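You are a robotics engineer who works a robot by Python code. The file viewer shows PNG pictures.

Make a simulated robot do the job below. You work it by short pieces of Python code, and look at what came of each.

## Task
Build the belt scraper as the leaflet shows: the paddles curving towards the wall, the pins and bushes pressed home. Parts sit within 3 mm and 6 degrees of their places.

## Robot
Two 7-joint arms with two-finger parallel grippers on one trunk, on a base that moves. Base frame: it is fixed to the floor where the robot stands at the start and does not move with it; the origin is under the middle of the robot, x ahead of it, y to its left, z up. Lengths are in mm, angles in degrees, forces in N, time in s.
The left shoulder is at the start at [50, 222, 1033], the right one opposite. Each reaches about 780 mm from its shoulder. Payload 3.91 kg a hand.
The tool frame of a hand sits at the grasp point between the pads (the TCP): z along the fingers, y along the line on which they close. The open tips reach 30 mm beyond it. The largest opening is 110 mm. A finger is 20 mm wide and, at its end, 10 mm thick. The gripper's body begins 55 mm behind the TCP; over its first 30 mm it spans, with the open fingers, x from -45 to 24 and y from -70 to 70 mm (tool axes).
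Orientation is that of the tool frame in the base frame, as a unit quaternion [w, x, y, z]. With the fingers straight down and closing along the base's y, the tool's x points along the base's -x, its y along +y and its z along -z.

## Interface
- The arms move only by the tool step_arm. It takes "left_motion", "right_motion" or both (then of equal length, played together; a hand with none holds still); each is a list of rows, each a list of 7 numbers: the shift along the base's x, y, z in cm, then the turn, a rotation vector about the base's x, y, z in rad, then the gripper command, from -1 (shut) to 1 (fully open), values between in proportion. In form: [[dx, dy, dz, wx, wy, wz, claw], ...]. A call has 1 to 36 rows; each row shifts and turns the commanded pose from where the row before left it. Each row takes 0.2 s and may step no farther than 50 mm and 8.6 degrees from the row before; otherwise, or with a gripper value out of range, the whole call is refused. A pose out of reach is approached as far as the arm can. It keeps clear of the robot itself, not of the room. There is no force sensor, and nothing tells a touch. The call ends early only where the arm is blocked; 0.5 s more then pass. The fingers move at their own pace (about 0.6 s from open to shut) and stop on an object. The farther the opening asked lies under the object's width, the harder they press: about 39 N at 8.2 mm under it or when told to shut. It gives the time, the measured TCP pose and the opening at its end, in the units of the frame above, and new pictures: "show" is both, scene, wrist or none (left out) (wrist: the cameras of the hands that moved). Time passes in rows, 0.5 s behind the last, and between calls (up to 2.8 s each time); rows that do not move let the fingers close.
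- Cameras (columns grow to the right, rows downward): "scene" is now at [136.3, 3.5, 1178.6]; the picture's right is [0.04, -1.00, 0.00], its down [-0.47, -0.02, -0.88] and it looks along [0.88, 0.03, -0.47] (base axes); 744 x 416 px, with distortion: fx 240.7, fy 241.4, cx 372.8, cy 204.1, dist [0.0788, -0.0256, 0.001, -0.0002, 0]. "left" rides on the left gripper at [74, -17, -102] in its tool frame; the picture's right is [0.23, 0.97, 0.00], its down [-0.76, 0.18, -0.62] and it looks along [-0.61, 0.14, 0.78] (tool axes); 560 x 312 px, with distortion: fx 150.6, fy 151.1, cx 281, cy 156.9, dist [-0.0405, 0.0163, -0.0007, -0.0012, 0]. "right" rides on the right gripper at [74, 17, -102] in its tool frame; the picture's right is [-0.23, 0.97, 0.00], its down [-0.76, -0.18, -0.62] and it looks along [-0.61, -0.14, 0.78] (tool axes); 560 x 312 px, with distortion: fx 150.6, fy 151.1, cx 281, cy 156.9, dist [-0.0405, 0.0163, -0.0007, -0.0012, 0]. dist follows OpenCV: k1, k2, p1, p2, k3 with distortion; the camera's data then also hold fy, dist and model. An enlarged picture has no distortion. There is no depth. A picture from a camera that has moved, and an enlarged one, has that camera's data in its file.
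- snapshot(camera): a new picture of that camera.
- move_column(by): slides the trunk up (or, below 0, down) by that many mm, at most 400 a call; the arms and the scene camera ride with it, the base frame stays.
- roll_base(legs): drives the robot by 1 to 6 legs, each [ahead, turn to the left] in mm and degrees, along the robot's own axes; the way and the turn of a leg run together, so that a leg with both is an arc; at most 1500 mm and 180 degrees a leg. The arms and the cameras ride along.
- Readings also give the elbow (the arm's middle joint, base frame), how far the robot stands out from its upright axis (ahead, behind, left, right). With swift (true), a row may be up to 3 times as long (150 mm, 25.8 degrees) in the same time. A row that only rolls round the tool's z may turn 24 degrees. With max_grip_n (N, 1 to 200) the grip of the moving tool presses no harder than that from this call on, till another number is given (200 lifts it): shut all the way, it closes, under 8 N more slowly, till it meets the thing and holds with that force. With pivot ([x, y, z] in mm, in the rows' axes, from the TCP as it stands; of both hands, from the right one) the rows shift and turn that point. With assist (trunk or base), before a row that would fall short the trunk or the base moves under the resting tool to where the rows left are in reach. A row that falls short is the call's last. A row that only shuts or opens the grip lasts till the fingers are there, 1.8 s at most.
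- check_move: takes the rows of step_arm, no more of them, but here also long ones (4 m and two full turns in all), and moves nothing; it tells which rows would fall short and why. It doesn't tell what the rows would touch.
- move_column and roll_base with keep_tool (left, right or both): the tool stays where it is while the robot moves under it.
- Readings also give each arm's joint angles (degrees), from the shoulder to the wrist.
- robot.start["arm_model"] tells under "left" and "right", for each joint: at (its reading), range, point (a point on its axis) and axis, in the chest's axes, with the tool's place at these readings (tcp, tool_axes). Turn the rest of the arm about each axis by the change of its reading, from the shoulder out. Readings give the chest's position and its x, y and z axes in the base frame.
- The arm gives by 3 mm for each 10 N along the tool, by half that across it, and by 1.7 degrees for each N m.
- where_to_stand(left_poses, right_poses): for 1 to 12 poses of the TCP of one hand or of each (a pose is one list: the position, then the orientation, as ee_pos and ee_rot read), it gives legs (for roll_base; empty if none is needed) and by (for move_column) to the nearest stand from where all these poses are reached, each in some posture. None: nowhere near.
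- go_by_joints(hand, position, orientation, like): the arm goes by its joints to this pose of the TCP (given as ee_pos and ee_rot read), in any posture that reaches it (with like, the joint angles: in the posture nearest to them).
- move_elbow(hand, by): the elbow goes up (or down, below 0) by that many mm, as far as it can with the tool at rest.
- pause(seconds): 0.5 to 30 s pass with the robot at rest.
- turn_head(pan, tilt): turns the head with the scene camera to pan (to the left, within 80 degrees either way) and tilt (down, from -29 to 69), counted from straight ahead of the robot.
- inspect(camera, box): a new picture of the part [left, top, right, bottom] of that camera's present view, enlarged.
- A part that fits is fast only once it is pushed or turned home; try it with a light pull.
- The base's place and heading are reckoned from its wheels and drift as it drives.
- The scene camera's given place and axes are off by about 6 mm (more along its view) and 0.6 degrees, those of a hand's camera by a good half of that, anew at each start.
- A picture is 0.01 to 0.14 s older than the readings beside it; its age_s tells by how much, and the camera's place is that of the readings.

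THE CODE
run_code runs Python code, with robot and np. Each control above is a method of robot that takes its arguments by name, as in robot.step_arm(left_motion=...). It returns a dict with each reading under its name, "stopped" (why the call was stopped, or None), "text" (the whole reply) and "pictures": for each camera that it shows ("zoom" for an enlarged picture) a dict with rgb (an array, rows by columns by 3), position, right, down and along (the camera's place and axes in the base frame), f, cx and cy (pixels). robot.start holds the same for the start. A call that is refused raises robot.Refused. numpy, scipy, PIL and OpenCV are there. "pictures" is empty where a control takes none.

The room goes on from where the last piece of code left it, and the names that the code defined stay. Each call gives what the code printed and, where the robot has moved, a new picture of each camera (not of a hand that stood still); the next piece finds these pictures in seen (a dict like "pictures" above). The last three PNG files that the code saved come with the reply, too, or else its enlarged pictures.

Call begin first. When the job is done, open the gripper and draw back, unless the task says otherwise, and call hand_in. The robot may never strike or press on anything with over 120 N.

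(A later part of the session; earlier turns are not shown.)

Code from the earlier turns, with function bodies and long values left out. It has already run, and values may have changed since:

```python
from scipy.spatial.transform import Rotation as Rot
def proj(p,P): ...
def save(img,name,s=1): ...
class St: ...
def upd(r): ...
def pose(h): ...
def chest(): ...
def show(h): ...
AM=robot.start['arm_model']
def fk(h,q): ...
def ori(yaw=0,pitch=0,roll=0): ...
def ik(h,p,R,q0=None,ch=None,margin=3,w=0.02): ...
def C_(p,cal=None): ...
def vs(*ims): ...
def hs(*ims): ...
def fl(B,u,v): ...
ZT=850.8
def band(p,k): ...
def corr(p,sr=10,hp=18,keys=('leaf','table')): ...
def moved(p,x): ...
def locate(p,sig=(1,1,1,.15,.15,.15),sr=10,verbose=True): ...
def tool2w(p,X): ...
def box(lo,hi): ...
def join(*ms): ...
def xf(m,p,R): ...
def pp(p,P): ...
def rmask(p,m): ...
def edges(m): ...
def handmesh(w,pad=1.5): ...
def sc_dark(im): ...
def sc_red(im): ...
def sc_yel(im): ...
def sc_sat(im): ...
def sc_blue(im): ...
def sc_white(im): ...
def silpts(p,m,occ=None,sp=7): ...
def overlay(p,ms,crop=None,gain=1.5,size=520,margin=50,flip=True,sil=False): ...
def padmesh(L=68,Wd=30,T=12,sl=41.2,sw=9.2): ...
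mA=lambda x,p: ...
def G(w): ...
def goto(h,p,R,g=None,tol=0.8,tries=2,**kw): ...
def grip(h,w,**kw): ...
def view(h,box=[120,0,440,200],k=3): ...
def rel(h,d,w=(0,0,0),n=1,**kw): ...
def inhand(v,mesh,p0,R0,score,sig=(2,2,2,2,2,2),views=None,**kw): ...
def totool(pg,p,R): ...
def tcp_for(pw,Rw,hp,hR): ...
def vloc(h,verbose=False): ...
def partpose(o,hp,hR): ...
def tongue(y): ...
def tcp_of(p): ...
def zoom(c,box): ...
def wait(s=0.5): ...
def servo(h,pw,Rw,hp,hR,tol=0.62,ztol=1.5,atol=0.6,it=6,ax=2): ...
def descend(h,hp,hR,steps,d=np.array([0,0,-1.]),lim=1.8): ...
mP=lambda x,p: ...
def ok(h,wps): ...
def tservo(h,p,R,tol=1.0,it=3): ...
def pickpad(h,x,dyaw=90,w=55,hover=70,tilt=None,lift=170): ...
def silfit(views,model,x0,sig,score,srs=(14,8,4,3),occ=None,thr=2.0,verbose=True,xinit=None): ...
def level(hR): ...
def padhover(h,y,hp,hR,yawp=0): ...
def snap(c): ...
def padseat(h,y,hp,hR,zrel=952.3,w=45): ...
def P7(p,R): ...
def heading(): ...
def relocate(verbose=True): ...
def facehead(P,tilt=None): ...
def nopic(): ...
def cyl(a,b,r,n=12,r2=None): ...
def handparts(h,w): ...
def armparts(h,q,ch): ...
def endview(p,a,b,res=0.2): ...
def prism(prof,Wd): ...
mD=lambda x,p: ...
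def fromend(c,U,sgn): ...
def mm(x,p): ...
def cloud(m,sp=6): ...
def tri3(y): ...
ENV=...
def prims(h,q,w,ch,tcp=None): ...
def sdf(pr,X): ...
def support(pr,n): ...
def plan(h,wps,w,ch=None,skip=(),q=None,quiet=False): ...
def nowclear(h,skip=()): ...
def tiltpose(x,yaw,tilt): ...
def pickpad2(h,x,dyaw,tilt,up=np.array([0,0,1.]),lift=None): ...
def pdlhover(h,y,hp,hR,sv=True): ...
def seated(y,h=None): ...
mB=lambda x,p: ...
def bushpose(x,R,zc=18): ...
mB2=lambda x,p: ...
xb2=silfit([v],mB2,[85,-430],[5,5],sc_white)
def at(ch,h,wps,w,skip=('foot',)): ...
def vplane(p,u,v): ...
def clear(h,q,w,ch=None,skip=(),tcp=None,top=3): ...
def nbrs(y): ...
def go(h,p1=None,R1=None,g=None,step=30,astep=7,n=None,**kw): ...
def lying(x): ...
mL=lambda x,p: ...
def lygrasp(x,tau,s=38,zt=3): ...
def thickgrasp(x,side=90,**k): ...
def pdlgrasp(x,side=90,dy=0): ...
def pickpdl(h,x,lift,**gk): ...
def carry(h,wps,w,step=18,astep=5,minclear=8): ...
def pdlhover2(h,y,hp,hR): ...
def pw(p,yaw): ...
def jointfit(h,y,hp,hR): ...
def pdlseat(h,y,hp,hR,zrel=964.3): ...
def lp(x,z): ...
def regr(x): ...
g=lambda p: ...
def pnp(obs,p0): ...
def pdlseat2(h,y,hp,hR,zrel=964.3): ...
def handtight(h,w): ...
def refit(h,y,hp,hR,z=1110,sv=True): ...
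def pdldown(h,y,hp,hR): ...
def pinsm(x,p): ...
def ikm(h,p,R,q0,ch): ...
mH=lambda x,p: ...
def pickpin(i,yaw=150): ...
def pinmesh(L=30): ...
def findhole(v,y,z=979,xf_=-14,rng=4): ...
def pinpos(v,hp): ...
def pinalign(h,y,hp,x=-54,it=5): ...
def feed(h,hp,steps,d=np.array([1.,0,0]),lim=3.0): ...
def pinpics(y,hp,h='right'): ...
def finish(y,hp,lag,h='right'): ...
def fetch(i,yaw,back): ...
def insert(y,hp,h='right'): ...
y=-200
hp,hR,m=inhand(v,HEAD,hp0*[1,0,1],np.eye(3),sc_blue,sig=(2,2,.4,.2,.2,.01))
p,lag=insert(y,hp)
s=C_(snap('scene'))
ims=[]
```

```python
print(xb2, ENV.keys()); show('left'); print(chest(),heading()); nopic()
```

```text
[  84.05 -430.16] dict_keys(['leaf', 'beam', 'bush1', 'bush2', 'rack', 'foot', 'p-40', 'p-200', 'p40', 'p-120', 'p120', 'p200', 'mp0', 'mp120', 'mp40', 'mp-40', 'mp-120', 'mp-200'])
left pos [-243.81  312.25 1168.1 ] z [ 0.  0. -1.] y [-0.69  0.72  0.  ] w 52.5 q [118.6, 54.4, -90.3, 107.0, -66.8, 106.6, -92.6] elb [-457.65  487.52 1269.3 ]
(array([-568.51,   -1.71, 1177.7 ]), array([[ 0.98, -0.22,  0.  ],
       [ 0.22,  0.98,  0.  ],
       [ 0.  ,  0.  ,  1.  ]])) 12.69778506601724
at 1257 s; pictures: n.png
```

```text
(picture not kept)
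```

```python
ZS=931.5
def placeR(sg,al,phi,side):
    "sg=+1 left stub; al lean; phi: 0 from the front, 90 from above; side=+1 camera on beam side"
    o=np.array([0,-sg,0.]); a=np.radians(al); f=np.radians(phi); u=np.array([np.cos(f),0,-np.sin(f)])
    z=np.cos(a)*o+np.sin(a)*u; x=side*(np.sin(a)*o-np.cos(a)*u); return np.c_[x,np.cross(z,x),z]
rng=np.random.default_rng(0)
def sols(h,p,R,w=33,skip=('foot',),n=14,ch=None):
    rg=np.array(AM[h]['range']); out=[]
    for k in range(n):
        q0=np.array(St.r[h+'_joint angles'],float); q0[4:]=rng.uniform(rg[4:,0],rg[4:,1])*0.8; q0[:4]=[45,60,-60,90]+rng.normal(0,15,4)
        q,e,pts=ik(h,p,R,q0,ch)
        if e<0.5:
            m=np.minimum(q-rg[:,0],rg[:,1]-q).min(); out.append((round(m),q.round(),pts[3].round(),clear(h,q,w,ch,skip,top=2)))
    best={}
    for o in out:
        k=np.sign(o[1][5])
        if k not in best or o[0]>best[k][0]: best[k]=o
    return list(best.values())
q=np.array(St.r['right_joint angles']); P,Rr,pts,axs=fk('right',q); print(np.linalg.norm(pts-P,axis=1), np.linalg.norm(pts-pts[0],axis=1))
for h,sg in (('right',-1),('left',1)):
  for side in (1,-1):
    for al in (35,50):
      for phi in (45,70,90):
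        R=placeR(sg,al,phi,side); p=np.array([0,sg*285,ZS])-R[:,2]*21
        for s in sols(h,p,R,n=8): print(h,side,al,phi,s)
nopic()
```

```text
[442.81 426.6  397.39 386.69 302.53 190.   135.  ] [  0.    64.4  151.44 358.19 321.37 288.39 329.29]
right 1 35 45 (39, array([  10.,   48.,   12.,   76.,  -75.,   76., -124.]), array([-369., -413.,  987.]), [(-1, 'tip', 'beam'), (27, 'body', 'rack')])
right 1 35 45 (22, array([ 14.,  71., -22.,  76., 142., -56.,  42.]), array([-367., -469., 1079.]), [(-1, 'tip', 'beam'), (27, 'body', 'rack')])
right 1 35 70 (48, array([  55.,   72.,  -68.,   65.,  -34.,   67., -118.]), array([-320., -458., 1122.]), [(-2, 'tip', 'beam'), (35, 'body', 'rack')])
right 1 35 70 (31, array([ 38.,  68., -42.,  65., 133., -72.,  68.]), array([-326., -454., 1091.]), [(-2, 'tip', 'beam'), (35, 'body', 'rack')])
right 1 35 90 (26, array([ 53.,  60., -50.,  50., -52.,  89., -97.]), array([-284., -423., 1091.]), [(-2, 'tip', 'beam'), (45, 'tip', 'p-200')])
right 1 35 90 (29, array([ 59.,  62., -63.,  50., 135., -86.,  80.]), array([-282., -427., 1106.]), [(-2, 'tip', 'beam'), (45, 'tip', 'p-200')])
right 1 50 45 (41, array([  27.,   85.,  -47.,   92.,  -37.,   30., -131.]), array([-376., -489., 1147.]), [(-2, 'tip', 'beam'), (27, 'body', 'rack')])
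right 1 50 45 (20, array([ 30.,  85., -51.,  92., 144., -30.,  49.]), array([-375., -489., 1149.]), [(-2, 'tip', 'beam'), (27, 'body', 'rack')])
right 1 50 70 (45, array([ 41.,  74., -46.,  79., 119., -62.,  84.]), array([-338., -467., 1116.]), [(-1, 'tip', 'beam'), (42, 'tip', 'p-200')])
right 1 50 70 (55, array([ 46.,  75., -52.,  79., -59.,  60., -97.]), array([-337., -468., 1123.]), [(-1, 'tip', 'beam'), (42, 'tip', 'p-200')])
right 1 50 90 (31, array([ 59.,  64., -58.,  61., 117., -84.,  93.]), array([-288., -434., 1112.]), [(0, 'tip', 'beam'), (47, 'tip', 'p-200')])
right 1 50 90 (33, array([ 62.,  65., -64.,  61., -60.,  82., -88.]), array([-287., -435., 1120.]), [(0, 'tip', 'beam'), (47, 'tip', 'p-200')])
right -1 35 45 (65, array([ 46.,  79., -68.,  76., -15.,  50.,  28.]), array([-350., -476., 1131.]), [(-1, 'tip', 'beam'), (27, 'body', 'rack')])
right -1 35 45 (34, array([   9.,   64.,   -9.,   76.,  130.,  -61., -132.]), array([-372., -458., 1050.]), [(-1, 'tip', 'beam'), (27, 'body', 'rack')])
right -1 35 70 (48, array([ 54.,  72., -66.,  65., -35.,  67.,  63.]), array([-320., -458., 1120.]), [(-2, 'tip', 'beam'), (41, 'tip', 'p-200')])
right -1 35 70 (28, array([  41.,   69.,  -46.,   65.,  136.,  -71., -113.]), array([-325., -455., 1097.]), [(-2, 'tip', 'beam'), (41, 'tip', 'p-200')])
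right -1 35 90 (34, array([ 78.,  64., -99.,  50., -25.,  81.,  73.]), array([-272., -427., 1143.]), [(-2, 'tip', 'beam'), (45, 'tip', 'p-200')])
right -1 35 90 (26, array([ 52.,  60., -48.,  50., 127., -89., -97.]), array([-284., -422., 1089.]), [(-2, 'tip', 'beam'), (45, 'tip', 'p-200')])
right -1 50 45 (52, array([ 35.,  85., -57.,  92., -34.,  30.,  48.]), array([-374., -488., 1151.]), [(-2, 'tip', 'beam'), (29, 'body', 'rack')])
right -1 50 70 (44, array([ 44.,  75., -50.,  79., 120., -61., -97.]), array([-338., -468., 1120.]), [(-1, 'tip', 'beam'), (42, 'tip', 'p-200')])
right -1 50 70 (55, array([ 46.,  75., -53.,  79., -58.,  60.,  83.]), array([-337., -469., 1124.]), [(-1, 'tip', 'beam'), (42, 'tip', 'p-200')])
right -1 50 90 (36, array([ 69.,  66., -75.,  61., 125., -79., -89.]), array([-285., -437., 1133.]), [(0, 'tip', 'beam'), (47, 'tip', 'p-200')])
right -1 50 90 (37, array([ 74.,  67., -82.,  61., -52.,  78.,  89.]), array([-284., -437., 1142.]), [(0, 'tip', 'beam'), (47, 'tip', 'p-200')])
left 1 35 45 (36, array([  58.,   28.,  -46.,   43.,  -62.,   72., -136.]), array([-367.,  403., 1047.]), [(-1, 'tip', 'beam'), (36, 'tip', 'p200')])
left 1 35 45 (41, array([ 57.,  28., -42.,  43., 114., -73.,  44.]), array([-367.,  400., 1043.]), [(-1, 'tip', 'beam'), (36, 'tip', 'p200')])
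left 1 50 45 (53, array([  63.,   41.,  -68.,   67.,  -61.,   47., -119.]), array([-400.,  451., 1077.]), [(-2, 'tip', 'beam'), (37, 'tip', 'p200')])
left 1 50 45 (57, array([ 51.,  34., -43.,  67.,  98., -58.,  65.]), array([-403.,  425., 1030.]), [(-2, 'tip', 'beam'), (37, 'tip', 'p200')])
left 1 50 70 (43, array([  83.,   30.,  -99.,   45.,  -41.,   64., -111.]), array([-337.,  411., 1144.]), [(-1, 'tip', 'beam'), (42, 'tip', 'p200')])
left 1 50 70 (40, array([ 70.,  28., -62.,  45., 107., -75.,  77.]), array([-343.,  403., 1094.]), [(-1, 'tip', 'beam'), (42, 'tip', 'p200')])
left -1 35 45 (41, array([ 76.,  33., -97.,  43., -15.,  61.,  30.]), array([-357.,  425., 1110.]), [(-1, 'tip', 'beam'), (36, 'tip', 'p200')])
left -1 35 45 (34, array([  60.,   30.,  -55.,   43.,  126.,  -69., -138.]), array([-368.,  411., 1057.]), [(-1, 'tip', 'beam'), (36, 'tip', 'p200')])
left -1 50 45 (64, array([ 61.,  41., -65.,  67., -64.,  48.,  62.]), array([-401.,  448., 1071.]), [(-2, 'tip', 'beam'), (37, 'tip', 'p200')])
left -1 50 45 (57, array([  54.,   37.,  -50.,   67.,  103.,  -54., -115.]), array([-403.,  434., 1043.]), [(-2, 'tip', 'beam'), (37, 'tip', 'p200')])
left -1 50 70 (43, array([ 74.,  29., -73.,  45., -64.,  71.,  75.]), array([-343.,  408., 1108.]), [(-1, 'tip', 'beam'), (42, 'tip', 'p200')])
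left -1 50 70 (36, array([  66.,   26.,  -51.,   45.,   97.,  -79., -102.]), array([-343.,  394., 1079.]), [(-1, 'tip', 'beam'), (42, 'tip', 'p200')])
at 1257 s; pictures: n.png
```

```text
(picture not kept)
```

```python
print(ENV['beam'].min(0),ENV['beam'].max(0))
def boxcloud(lo,hi,d=6):
    g=[np.linspace(a,b,max(2,int((b-a)/d)+1)) for a,b in zip(lo,hi)]; X=np.stack(np.meshgrid(*g),-1).reshape(-1,3)
    return X[((X==np.array(lo))|(X==np.array(hi))).any(1)]
B0=ENV['beam']; ENV['beam']=np.vstack([B0[np.abs(B0[:,1])<245],boxcloud([-20.,-249.,911.5],[20.,249.,951.5])])
for sg in (1,-1): ENV[f'stub{sg}']=np.array([[10*np.cos(t),sg*yy,ZS+10*np.sin(t)] for t in np.arange(12)*np.pi/6 for yy in (255,262,270,276)])
AL=40; RP=ori(-10,AL)
A=lambda L:[(np.array(p,float),R) for p,R in L]
W1=A([([-105,-200,990],ori(178,-45)),([-110,-280,1010],ori(165,-15)),([-70,-410,1030],ori(150,-5)),([-70,-420,1030],ori(70,0)),([-60,-425,1020],ori(-10,10)),(bushpose(xb2,RP)+[-25,4,70],RP)])
Rpl=placeR(-1,AL,70,1)
W2=A([(bushpose(xb2,RP),RP),(bushpose(xb2,RP)+[0,0,90],RP),(np.array([0,-350,960])-Rpl[:,2]*21,Rpl),(np.array([0,-305,ZS])-Rpl[:,2]*21,Rpl),(np.array([0,-267,ZS])-Rpl[:,2]*21,Rpl)])
print(ok('right',W1+W2)); plan('right',W1+W2,52,skip=('foot','bush2')); nopic()
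```

```text
[ -31. -275.  851.] [ 31.  275.  992.5]
True
[-105. -200.  990.] ik 0.0 [  40.   74.  -50.  140.   31.  -83. -103.] elb [-338. -466. 1111.] [(39, 'tip', 'mp-200'), (50, 'tip', 'beam'), (51, 'tip', 'mp-120')]
[-110. -280. 1010.] ik 0.0 [  49.   80.  -42.  122.   74.  -94. -115.] elb [-349. -478. 1146.] [(49, 'tip', 'mp-200'), (63, 'tip', 'beam'), (63, 'tip', 'p-200')]
[ -70. -410. 1030.] ik 0.0 [  52.   82.  -40.   92.   81. -100. -130.] elb [-354. -481. 1156.] [(71, 'fing', 'p-200'), (71, 'tip', 'beam'), (80, 'fing', 'mp-200')]
[ -70. -420. 1030.] ik 0.0 [  53.   79.  -38.   86.   82. -105.  -54.] elb [-344. -476. 1148.] [(108, 'tip', 'rack'), (119, 'body', 'p-200'), (132, 'tip', 'stub-1')]
[ -60. -425. 1020.] ik 0.0 [ 46.  85. -37.  92.  82. -90.  28.] elb [-370. -488. 1164.] [(98, 'tip', 'rack'), (132, 'tip', 'stub-1'), (138, 'body', 'p-200')]
[  45.76 -423.82  954.89] ik 0.0 [ 37.  78. -43.  88.  57. -51.  38.] elb [-352. -477. 1128.] [(75, 'cam', 'rack'), (87, 'tip', 'leaf'), (88, 'body', 'stub-1')]
[  70.76 -427.82  884.89] ik 0.0 [ 37.  68. -45.  75.  53. -44.  34.] elb [-329. -454. 1087.] [(12, 'cam', 'rack'), (45, 'cam', 'table'), (69, 'body', 'leaf')]
[  70.76 -427.82  974.89] ik 0.0 [ 44.  73. -42.  82.  58. -56.  31.] elb [-332. -465. 1117.] [(40, 'cam', 'rack'), (75, 'cam', 'table'), (76, 'fing', 'leaf')]
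[  -4.62 -366.09  972.68] ik 0.0 [ 35.  68. -25.  59. 121. -84.  70.] elb [-329. -455. 1091.] [(65, 'body', 'rack'), (65, 'tip', 'stub-1'), (87, 'tip', 'leaf')]
[  -4.62 -321.09  944.18] ik 0.0 [ 30.  66. -26.  67. 121. -75.  73.] elb [-334. -453. 1077.] [(23, 'tip', 'stub-1'), (39, 'body', 'rack'), (43, 'tip', 'beam')]
[  -4.62 -283.09  944.18] ik 0.0 [ 30.  66. -27.  73. 119. -70.  79.] elb [-334. -451. 1073.] [(7, 'tip', 'beam'), (16, 'tip', 'stub-1'), (28, 'tip', 'p-200')]
at 1257 s; pictures: scene, n.png
```

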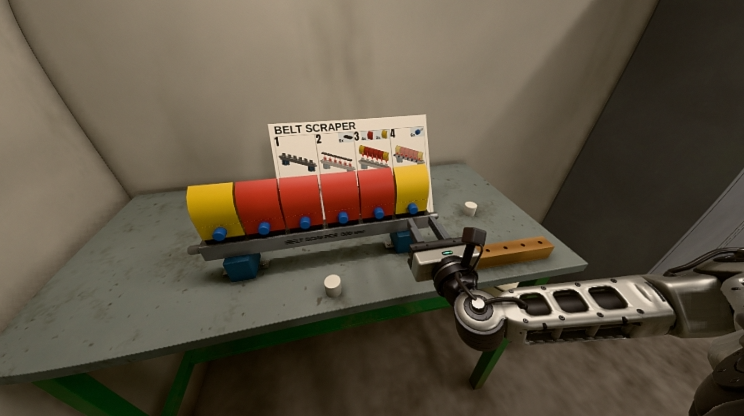

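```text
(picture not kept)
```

```python
AL=35; RP=ori(-15,AL); h='right'
W1[-1]=(bushpose(xb2,RP)+[-25,4,70],RP); W1[-2]=(W1[-2][0],ori(-15,10))
assert ok(h,W1+[(bushpose(xb2,RP),RP)]); 
grip(h,56)
for p,R in W1:
    go(h,p,R,step=25,astep=7); c=nowclear(h,('foot',)); print(np.round(p),c); assert c[0][0]>15
show(h); plan(h,[(bushpose(xb2,RP)-RP[:,2]*40,RP),(bushpose(xb2,RP),RP)],56,skip=('foot',))
wait(); v=view(h,[160,30,400,190],3); x=silfit([v],mB2,xb2,[6,6],sc_white)
save(overlay(v,[mB2(x,0)],size=600,margin=120),'a.png')
```

```text
[-105. -200.  990.] [(50, 'tip', 'mp-200'), (56, 'tip', 'mp-120'), (60, 'tip', 'beam')]
[-110. -280. 1010.] [(67, 'tip', 'mp-200'), (71, 'tip', 'p-200'), (73, 'tip', 'beam')]
[ -70. -410. 1030.] [(108, 'tip', 'rack'), (126, 'tip', 'stub-1'), (129, 'body', 'p-200')]
[ -70. -420. 1030.] [(108, 'tip', 'rack'), (151, 'carr', 'p-200'), (153, 'tip', 'bush2')]
[ -60. -425. 1020.] [(98, 'tip', 'rack'), (131, 'tip', 'stub-1'), (141, 'body', 'p-200')]
[  47. -423.  956.] [(50, 'tip', 'bush2'), (85, 'tip', 'leaf'), (88, 'body', 'stub-1')]
right pos [  47.26 -422.83  956.7 ] z [ 0.56 -0.15 -0.82] y [ 0.25  0.97 -0.  ] w 55.9 q [41.1, 74.0, -40.7, 85.4, 56.9, -61.9, 38.6] elb [-336.83 -465.52 1115.1 ]
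[  50.26 -421.1   918.77] ik 0.0 [ 38.  72. -42.  82.  54. -57.  40.] elb [-334. -462. 1101.] [(20, 'tip', 'bush2'), (51, 'cam', 'rack'), (74, 'body', 'stub-1')]
[  72.42 -427.04  886.  ] ik 0.0 [ 40.  65. -43.  72.  53. -54.  35.] elb [-316. -443. 1079.] [(11, 'tip', 'bush2'), (27, 'cam', 'rack'), (57, 'cam', 'table')]
fit [  82.91 -430.25] n 56 med 0.31 bias -0.26 inl 0.98
at 1271 s; pictures: scene, right, a.png
```

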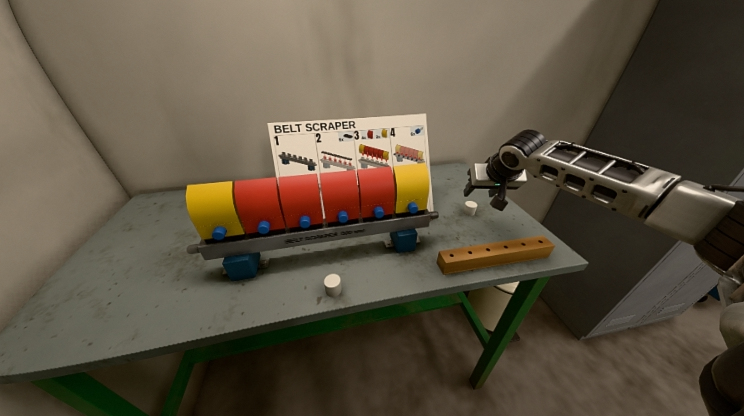

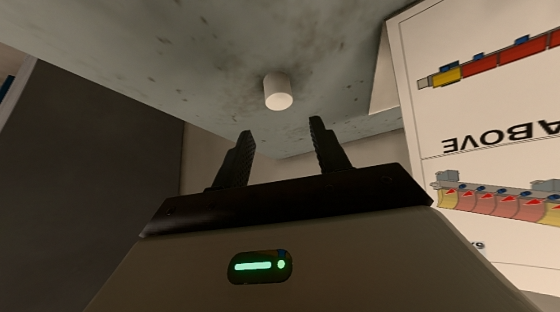

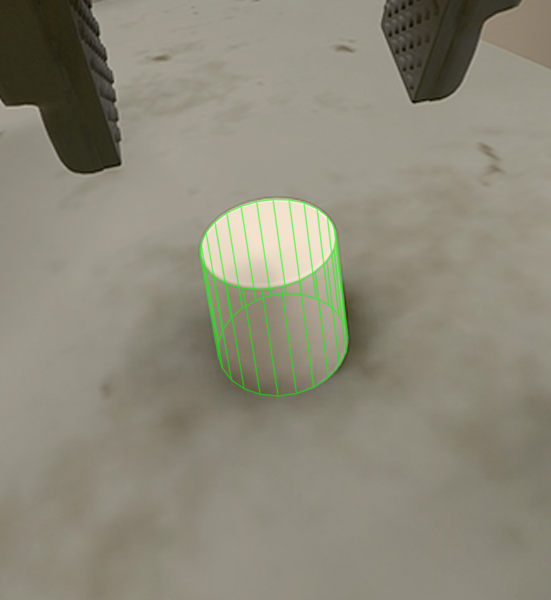

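```python
def bp(x,R,zc=20,dep=18): return np.array([x[0],x[1],ZT+zc])-R[:,2]*dep
def pickbush(h,x,R):
    go(h,bp(x,R)-R[:,2]*35,R,step=15); wait()
    v=view(h,[190,50,370,190],3); x=silfit([v],mB2,x,[4,4],sc_white); p0,R0=v['tcp']
    rel(h,bp(x,R)-R[:,2]*12-p0,np.degrees(Rot.from_matrix(R@R0.T).as_rotvec()),n=3); wait()
    v=view(h,[200,60,360,190],3); x=silfit([v],mB2,x,[4,4],sc_white); p0,R0=v['tcp']
    rel(h,bp(x,R)-p0,n=3); wait()
    v=view(h,[200,60,360,190],3); x=silfit([v],mB2,x,[4,4],sc_white); print('err',bp(x,R)-v['tcp'][0],nowclear(h,('foot',)))
    hp0,hR0=totool(v['tcp'],[x[0],x[1],ZT],np.eye(3))
    return hp0,hR0,v,x
hb,hRb,v,x=pickbush(h,x,RP); print(hb)
save(overlay(v,[mB2(x,0)],size=600,margin=120),'a.png')
```

```text
fit [  84.58 -430.57] n 49 med 0.54 bias -0.45 inl 0.96
fit [  85.46 -431.03] n 47 med 0.67 bias -0.28 inl 0.85
fit [  83.6  -430.74] n 47 med 0.48 bias -0.23 inl 0.74
err [ 0.66 -0.09 -0.79] [(9, 'tip', 'bush2'), (27, 'cam', 'rack'), (57, 'cam', 'table')]
[11.34  0.17 35.42]
at 1275 s; pictures: scene, right, a.png
```

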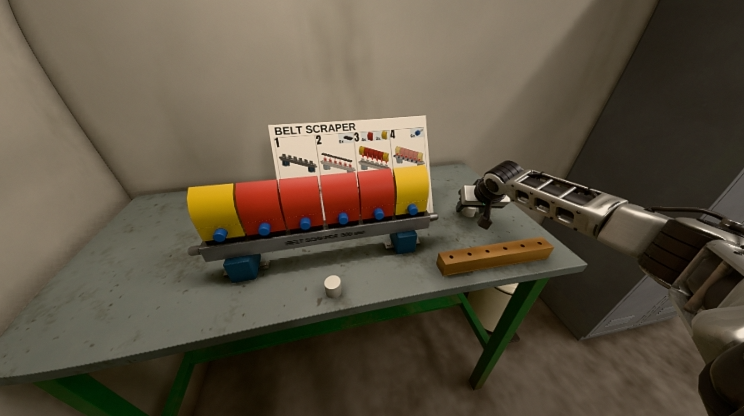

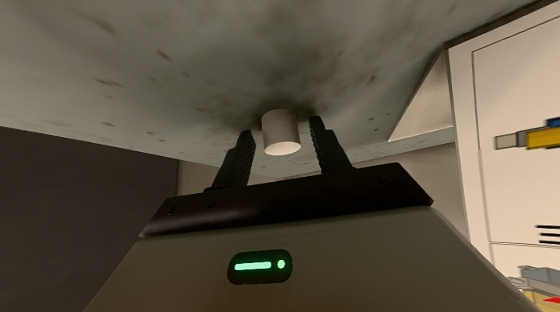

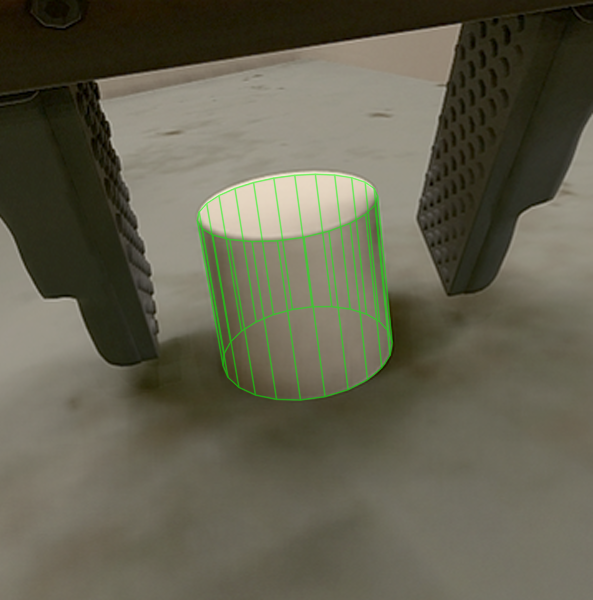

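```python
print(grip(h,0)); rel(h,[0,0,15],n=3); rel(h,[0,0,70],n=5); wait(); ENV.pop('bush2',None)
BUSH=cyl([0,0,0],[0,0,31],17,24)
v=view(h,[200,60,360,190],4); hb1,hRb1,m=inhand(v,BUSH,hb*[1,0,1],hRb,sc_white,sig=(1.5,1.5,1.5,2,2,2)); print(hb1,hRb1[:,2],hRb[:,2]); show(h)
save(overlay(v,[m],size=600,margin=120),'a.png')
```

```text
32.6
fit [-0.21 -0.1  -0.94 -0.3  -1.19 -0.05] n 25 med 0.07 bias -0.03 inl 1.0
[11.13 -0.1  34.48] [-0.56 -0.   -0.83] [-0.57 -0.   -0.82]
right pos [  74.48 -431.48  972.  ] z [ 0.55 -0.15 -0.82] y [ 0.26  0.96 -0.  ] w 32.6 q [46.6, 68.3, -39.7, 77.0, 55.5, -64.9, 32.5] elb [-312.88 -449.14 1106.7 ]
at 1279 s; pictures: scene, right, a.png
```

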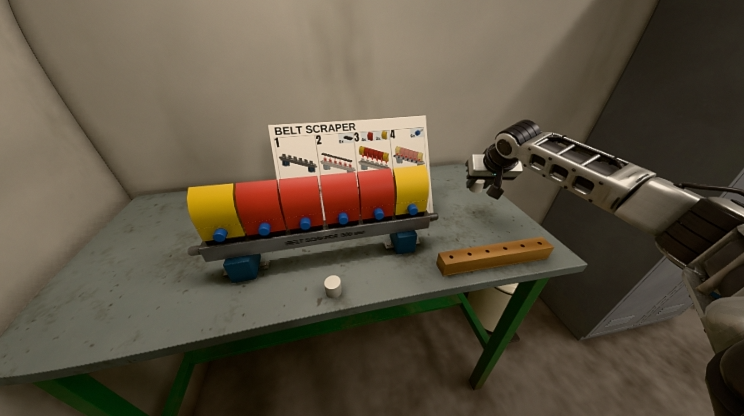

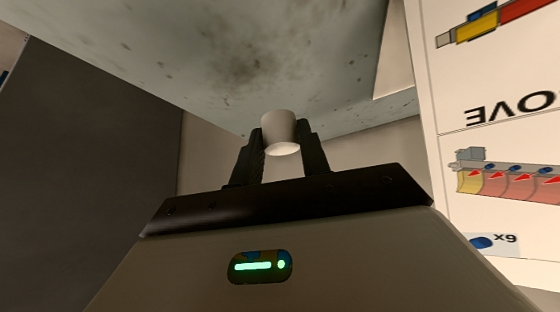

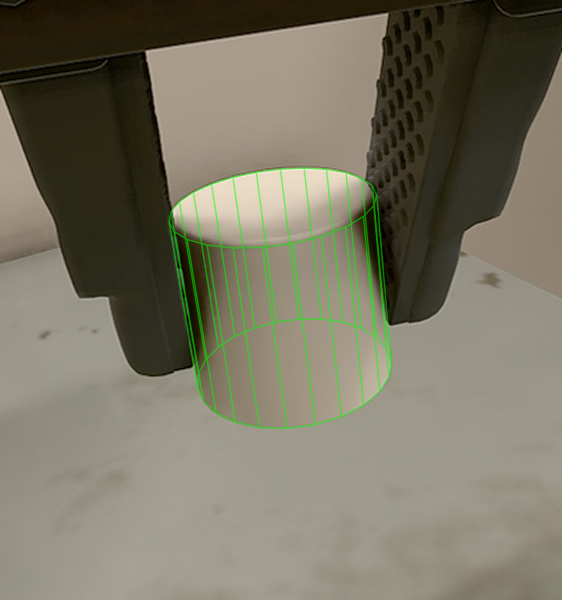

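```python
Rpl=placeR(-1,AL,70,1); print(Rpl@hRb1[:,2])
W2=A([(np.array([0,-360,965])-Rpl@hb1,Rpl),(np.array([0,-322,ZS])-Rpl@hb1,Rpl)])
assert ok(h,W2+[(np.array([0,-240,ZS])-Rpl@hb1,Rpl)]); print(plan(h,W2,33))
carry(h,W2,32.6); wait()
def bushpics(h,sg,hb,hR,box=[200,40,360,190]):
    v=view(h,box,3.5); s=C_(snap('scene')); mp=xf(xf(BUSH,hb,hR),*v['tcp']); st=cyl([0,249*sg,ZS],[0,276*sg,ZS],10,20); both=np.vstack([mp[0],st[0]])
    uv=proj(s,both); s=view('scene',[uv[:,0].min()-10,uv[:,1].min()-10,uv[:,0].max()+10,uv[:,1].max()+10],6)
    save(hs(overlay(v,[mp,st],crop=both,size=600,margin=50),overlay(s,[mp,st],crop=both,size=600,margin=50)),'a.png'); return v,s
v,s=bushpics(h,-1,hb1,hRb1); show(h)
```

```text
[-0.01 -1.    0.02]
[  -3.56 -394.63  975.05] ik 0.0 [ 42.  61. -18.  43. 113. -97.  64.] elb [-305. -434. 1081.] [(63, 'body', 'rack'), (91, 'tip', 'stub-1'), (99, 'body', 'table')]
[  -3.56 -356.63  941.55] ik 0.0 [ 33.  59. -16.  51. 115. -89.  66.] elb [-318. -433. 1059.] [(35, 'body', 'rack'), (51, 'tip', 'stub-1'), (65, 'body', 'table')]
35
[  -4. -395.  975.] 32.6 [(61, 'body', 'rack'), (90, 'tip', 'stub-1'), (96, 'body', 'table')]
[  -4. -357.  942.] 32.6 [(33, 'body', 'rack'), (51, 'tip', 'stub-1'), (64, 'body', 'table')]
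right pos [  -5.76 -355.81  941.5 ] z [ 0.2   0.82 -0.54] y [ 0.94 -0.01  0.34] w 32.6 q [32.1, 60.9, -18.1, 52.6, 118.0, -87.2, 65.8] elb [-319.5  -438.12 1062.6 ]
at 1285 s; pictures: scene, right, a.png
```

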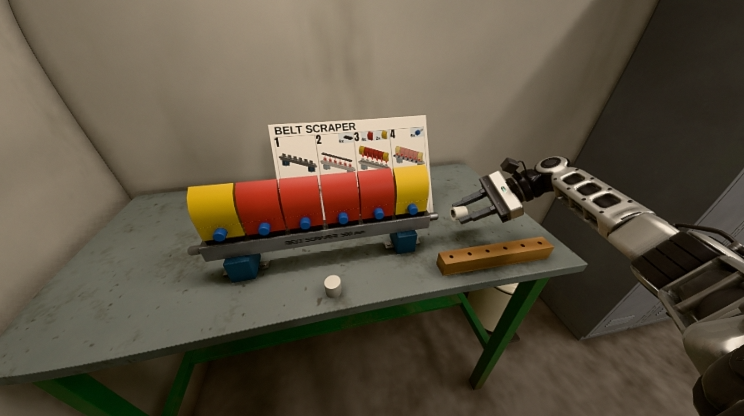

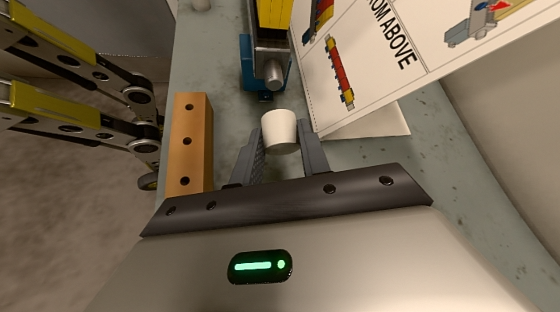

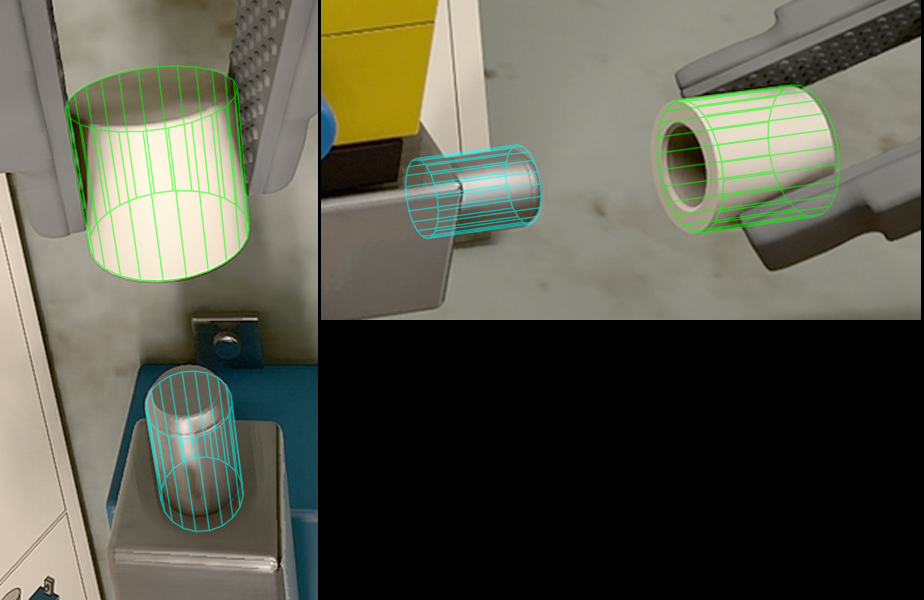

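```python
def bushalign(h,sg,hb,hR,yy,it=4,c=(0,ZS)):
    for i in range(it+1):
        wait(); t=snap(h)['tcp']; p=(2*t[0]+pose(h)[0])/3+t[1]@hb; ax=t[1]@hR[:,2]; a=np.degrees(np.cross(ax,[0,sg,0])); e=np.array([c[0],sg*yy,c[1]])-p
        print(' mouth',p,'a',a)
        if (np.abs(e[[0,2]]).max()<0.7 and abs(e[1])<2 and np.abs(a).max()<0.8) or i==it: break
        if np.abs(a).max()<0.8: a=np.zeros(3)
        rel(h,np.where(np.abs(e)<[.7,2,.7],0,e)-np.cross(np.radians(a),t[1]@hb),a,n=max(2,int(np.linalg.norm(e)/8)))
bushalign(h,-1,hb1,hRb1,287)
v,s=bushpics(h,-1,hb1,hRb1)
```

```text
mouth [  -1.32 -320.84  931.03] a [0.81 0.   0.9 ]
 mouth [   1.06 -285.25  931.71] a [ 0.39  0.   -0.12]
 mouth [  -1.16 -285.32  931.66] a [ 0.32  0.   -0.14]
 mouth [   0.41 -286.48  931.38] a [ 0.42  0.   -0.09]
at 1289 s; pictures: scene, right, a.png
```

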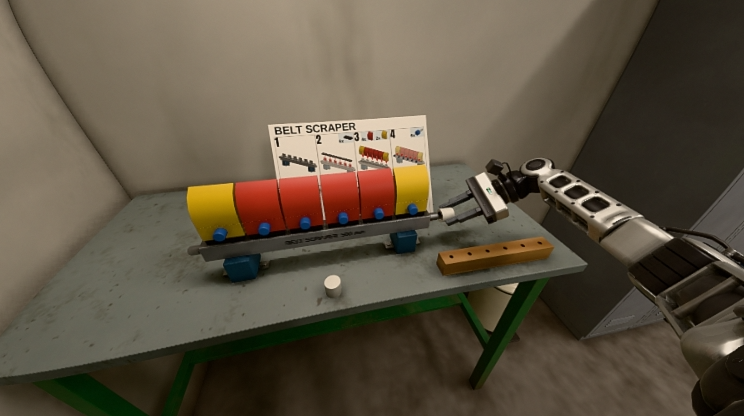

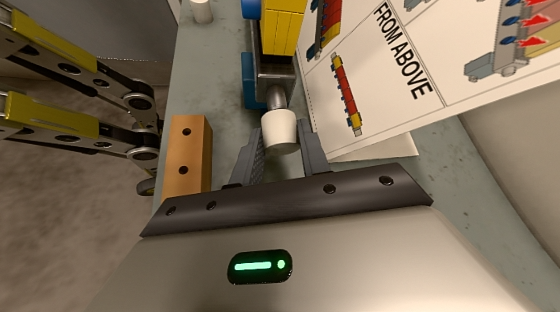

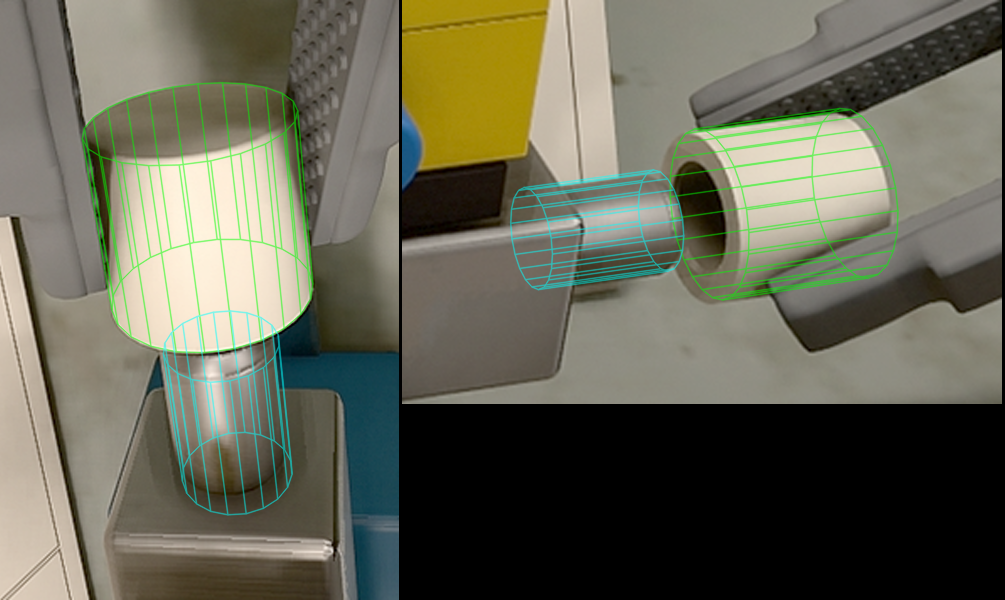

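```python
dY=np.array([0,1.,0])
p,okk=feed(h,hb1,[4,3,3,3,3,3],d=dY,lim=3)
v,s=bushpics(h,-1,hb1,hRb1)
```

```text
step 4 [   1.91 -282.82  930.74] lag 0.3 w 32.6
 step 3 [   0.63 -279.27  931.46] lag -0.3 w 32.6
 step 3 [   0.92 -276.52  931.14] lag 0.0 w 32.6
 step 3 [   1.33 -273.23  931.47] lag -0.3 w 32.6
 step 3 [   1.35 -270.72  930.71] lag 0.2 w 32.6
 step 3 [   1.52 -268.58  931.36] lag 1.1 w 32.6
at 1296 s; pictures: scene, right, a.png
```

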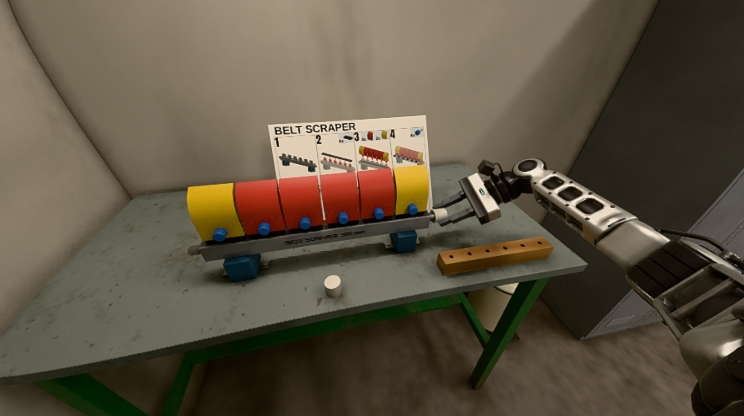

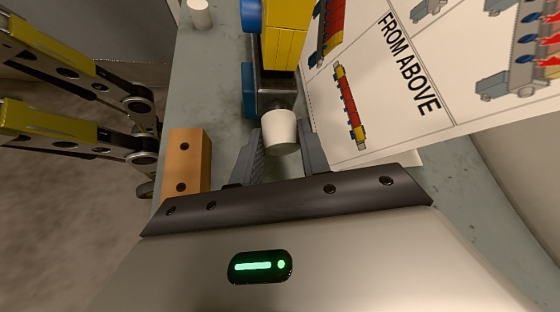

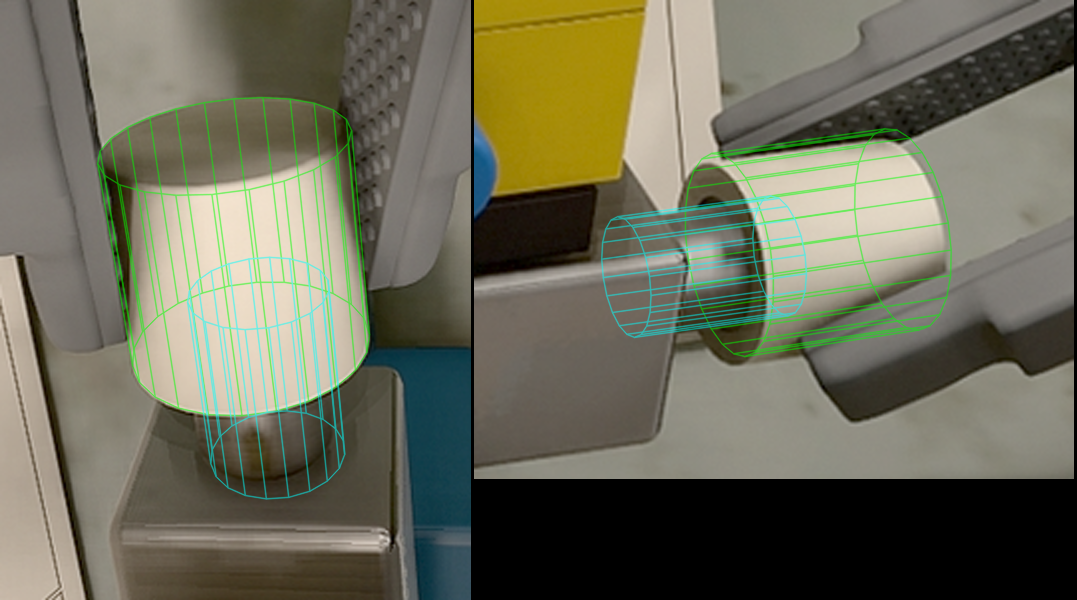

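```python
def press(h,hp,d,n=12,lim=6,st=3):
    wait(); t=snap(h)['tcp']; p0=(2*t[0]+pose(h)[0])/3+t[1]@hp; tot=0
    for k in range(n):
        p,okk=feed(h,hp,[st],d=d,lim=20); tot+=st; lag=tot-(p-p0)@d
        if lag>lim: break
    print('end',p,'lag',lag); return p,lag
p,lag=press(h,hb1,dY,n=10,lim=5.5)
v,s=bushpics(h,-1,hb1,hRb1)
```

```text
step 3 [   0.88 -264.72  931.04] lag -0.7 w 32.6
 step 3 [   1.41 -261.08  931.09] lag -0.6 w 32.6
 step 3 [   1.05 -259.03  931.13] lag 0.9 w 32.6
 step 3 [   0.38 -255.13  929.89] lag -0.8 w 32.6
 step 3 [  -0.69 -252.42  930.44] lag 0.4 w 32.6
 step 3 [   1.24 -252.59  931.23] lag 3.3 w 32.6
 step 3 [   1.25 -252.52  931.22] lag 2.9 w 32.6
 step 3 [   1.26 -252.55  931.24] lag 3.0 w 32.6
end [   1.26 -252.55  931.24] lag 8.121525561932629
at 1309 s; pictures: scene, right, a.png
```

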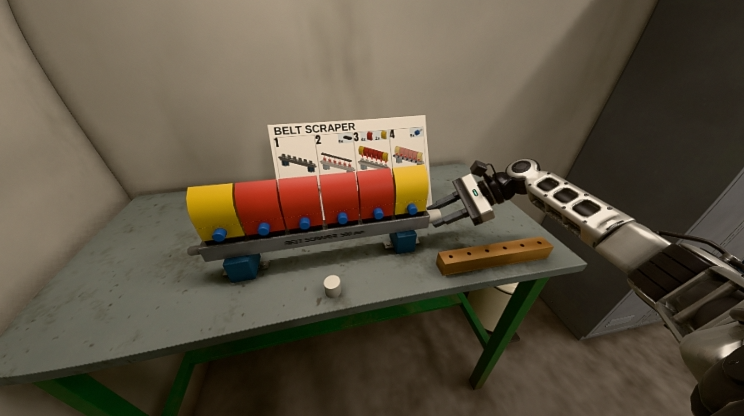

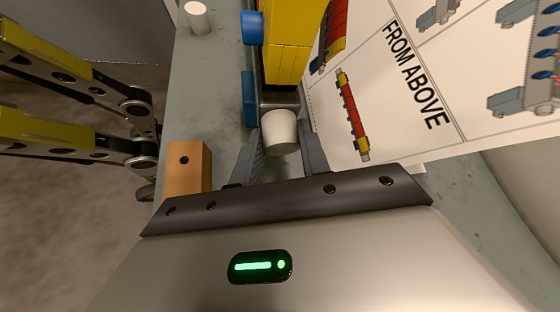

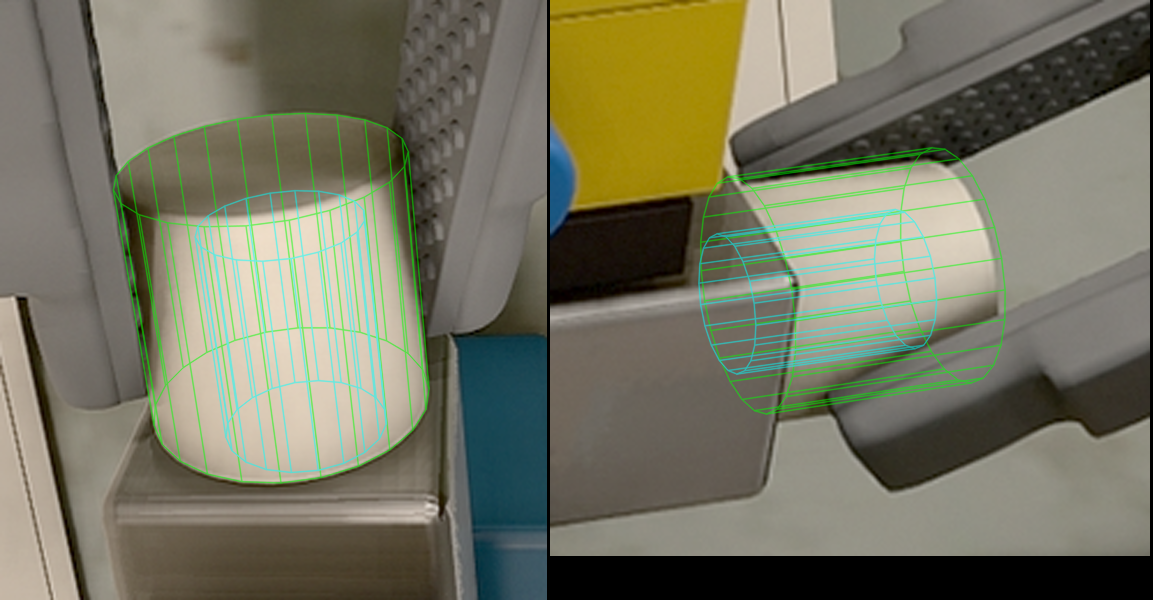

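```python
p,okk=feed(h,hb1,[3],d=dY,lim=20)
print('pull'); p,okk=feed(h,hb1,[5,5,2,2,2],d=-dY,lim=50)
v,s=bushpics(h,-1,hb1,hRb1)
```

```text
step 3 [  -0.12 -252.25  930.81] lag 2.7 w 32.6
pull
 step 5 [  -0.11 -252.27  930.8 ] lag 5.0 w 32.6
 step 5 [  -0.13 -252.27  930.83] lag 10.0 w 32.6
 step 2 [  -0.08 -252.19  930.57] lag 12.1 w 32.6
 step 2 [  -0.17 -252.33  930.79] lag 13.9 w 32.6
 step 2 [   1.25 -251.86  931.55] lag 16.4 w 32.6
at 1316 s; pictures: scene, a.png
```

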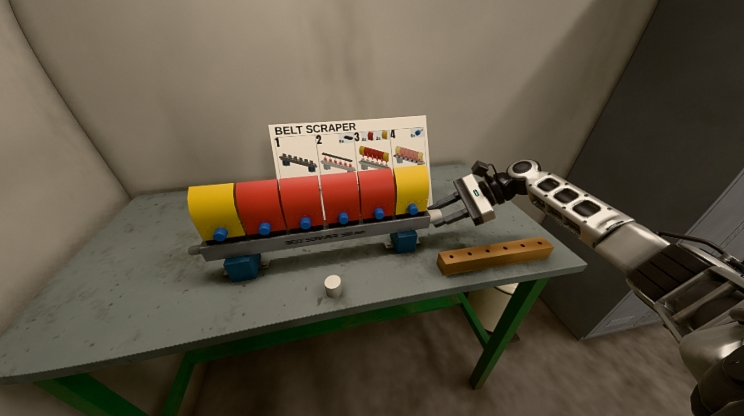

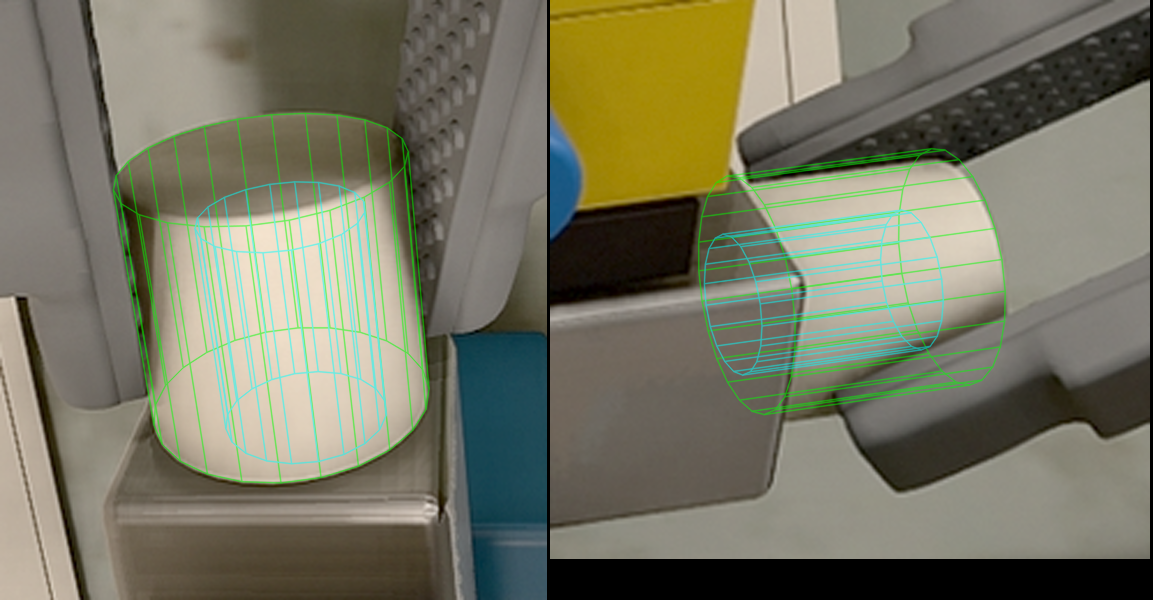

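```python
rel(h,[0,5,0],n=2); wait(); grip(h,54); R=pose(h)[1]; rel(h,-R[:,2]*20+[0,-20,5],n=3); rel(h,[0,-10,40],n=3); wait(); show(h)
ENV['mb-1']=np.array([[17*np.cos(t),-yy,ZS+17*np.sin(t)] for t in np.arange(16)*np.pi/8 for yy in (252,262,272,282)])
def homepics(h,sg):
    v=view(h,[200,10,360,160],4); s=C_(snap('scene')); st=cyl([0,250*sg,ZS],[0,281*sg,ZS],17,24)
    uv=proj(s,st[0]); s=view('scene',[uv[:,0].min()-15,uv[:,1].min()-15,uv[:,0].max()+15,uv[:,1].max()+15],6)
    save(hs(overlay(v,[st],size=600,margin=70),overlay(s,[st],size=600,margin=70)),'a.png'); return v,s
v,s=homepics(h,-1)
```

```text
right pos [  -5.34 -334.27  995.9 ] z [ 0.19  0.83 -0.53] y [0.94 0.01 0.35] w 53.7 q [32.6, 63.7, -15.3, 62.6, 118.5, -87.3, 75.2] elb [-324.18 -445.42 1073.2 ]
at 1320 s; pictures: scene, right, a.png
```

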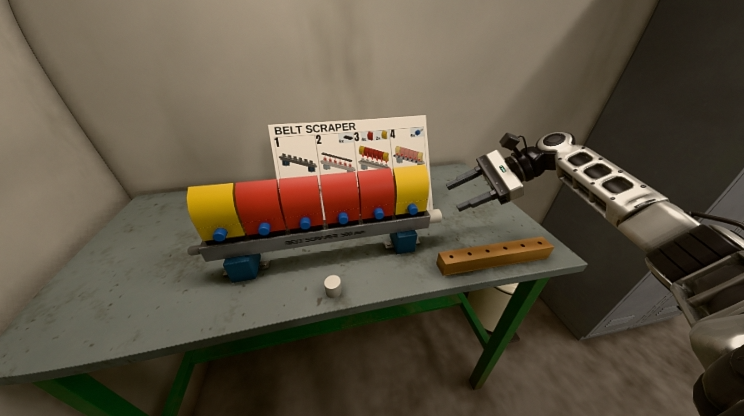

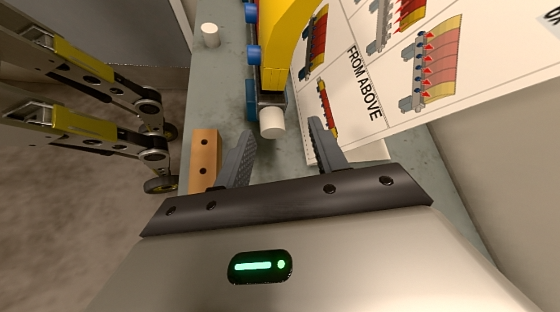

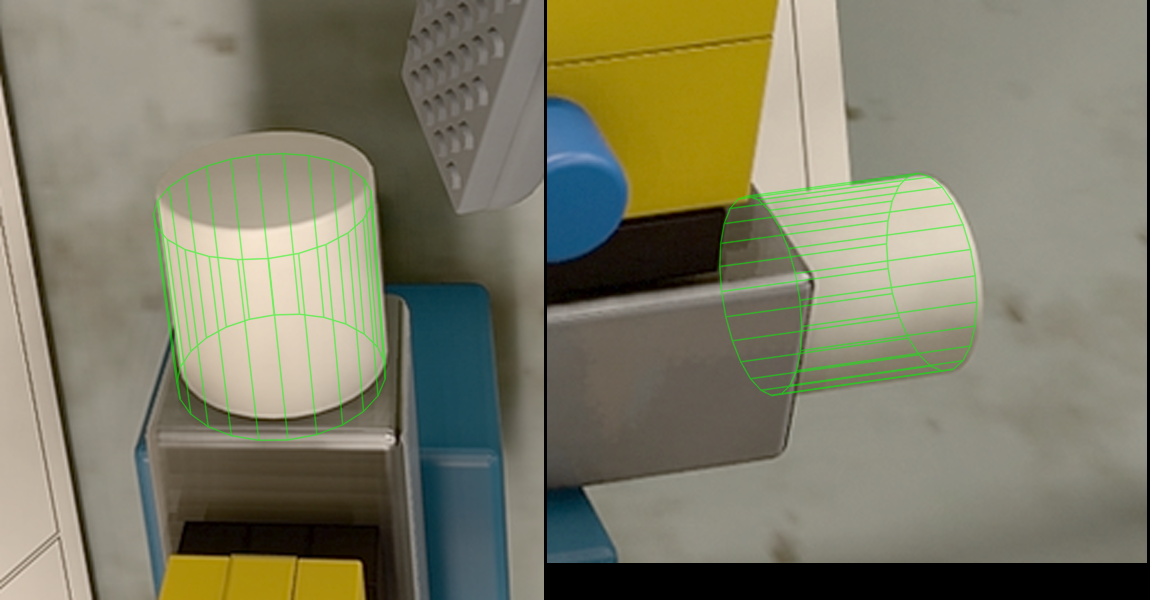

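```python
Rl=ori(0,30)
W3=A([([-60,-370,1030],placeR(-1,60,70,1)),([-90,-330,1020],ori(-30,30)),([-75,-268,985],Rl)])
print(ok(h,W3)); w=plan(h,W3,54); print(w)
if w>20:
    for p,R in W3: go(h,p,R,step=25); print(nowclear(h,('foot',)))
    wait(); t=C_(snap(h)); print(t['position']); c=proj(t,[0,-255,ZS])[0]; print(c)
    v=view(h,[c[0]-45,c[1]-28,c[0]+45,c[1]+28],6)
    save(overlay(v,[box([-20,-250,911.5],[20,-200,951.5])],crop=cyl([0,-230,ZS],[0,-285,ZS],25)[0],size=800,margin=40),'a.png')
```

```text
True
[ -60. -370. 1030.] ik 0.0 [ 11. 102. -23.  91. 133. -58.  82.] elb [-399. -492. 1237.] [(63, 'tip', 'mb-1'), (72, 'tip', 'stub-1'), (79, 'tip', 'p-200')]
[ -90. -330. 1020.] ik 0.0 [-13. 128.  -7. 125.  75. -50.  96.] elb [-360. -425. 1351.] [(73, 'tip', 'mb-1'), (76, 'fing', 'p-200'), (79, 'tip', 'beam')]
[ -75. -268.  985.] ik 0.0 [-24. 126.  -1. 125.  66. -36.  79.] elb [-331. -424. 1331.] [(31, 'tip', 'mp-200'), (34, 'tip', 'beam'), (37, 'tip', 'p-200')]
31
[(99, 'tip', 'mb-1'), (99, 'tip', 'rack'), (108, 'tip', 'p-200')]
[(74, 'tip', 'mb-1'), (78, 'fing', 'p-200'), (81, 'tip', 'beam')]
[(35, 'tip', 'mp-200'), (36, 'tip', 'beam'), (40, 'tip', 'p-200')]
[-189.75 -250.47 1039.04]
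[297.1  134.01]
at 1326 s; pictures: scene, right, a.png
```

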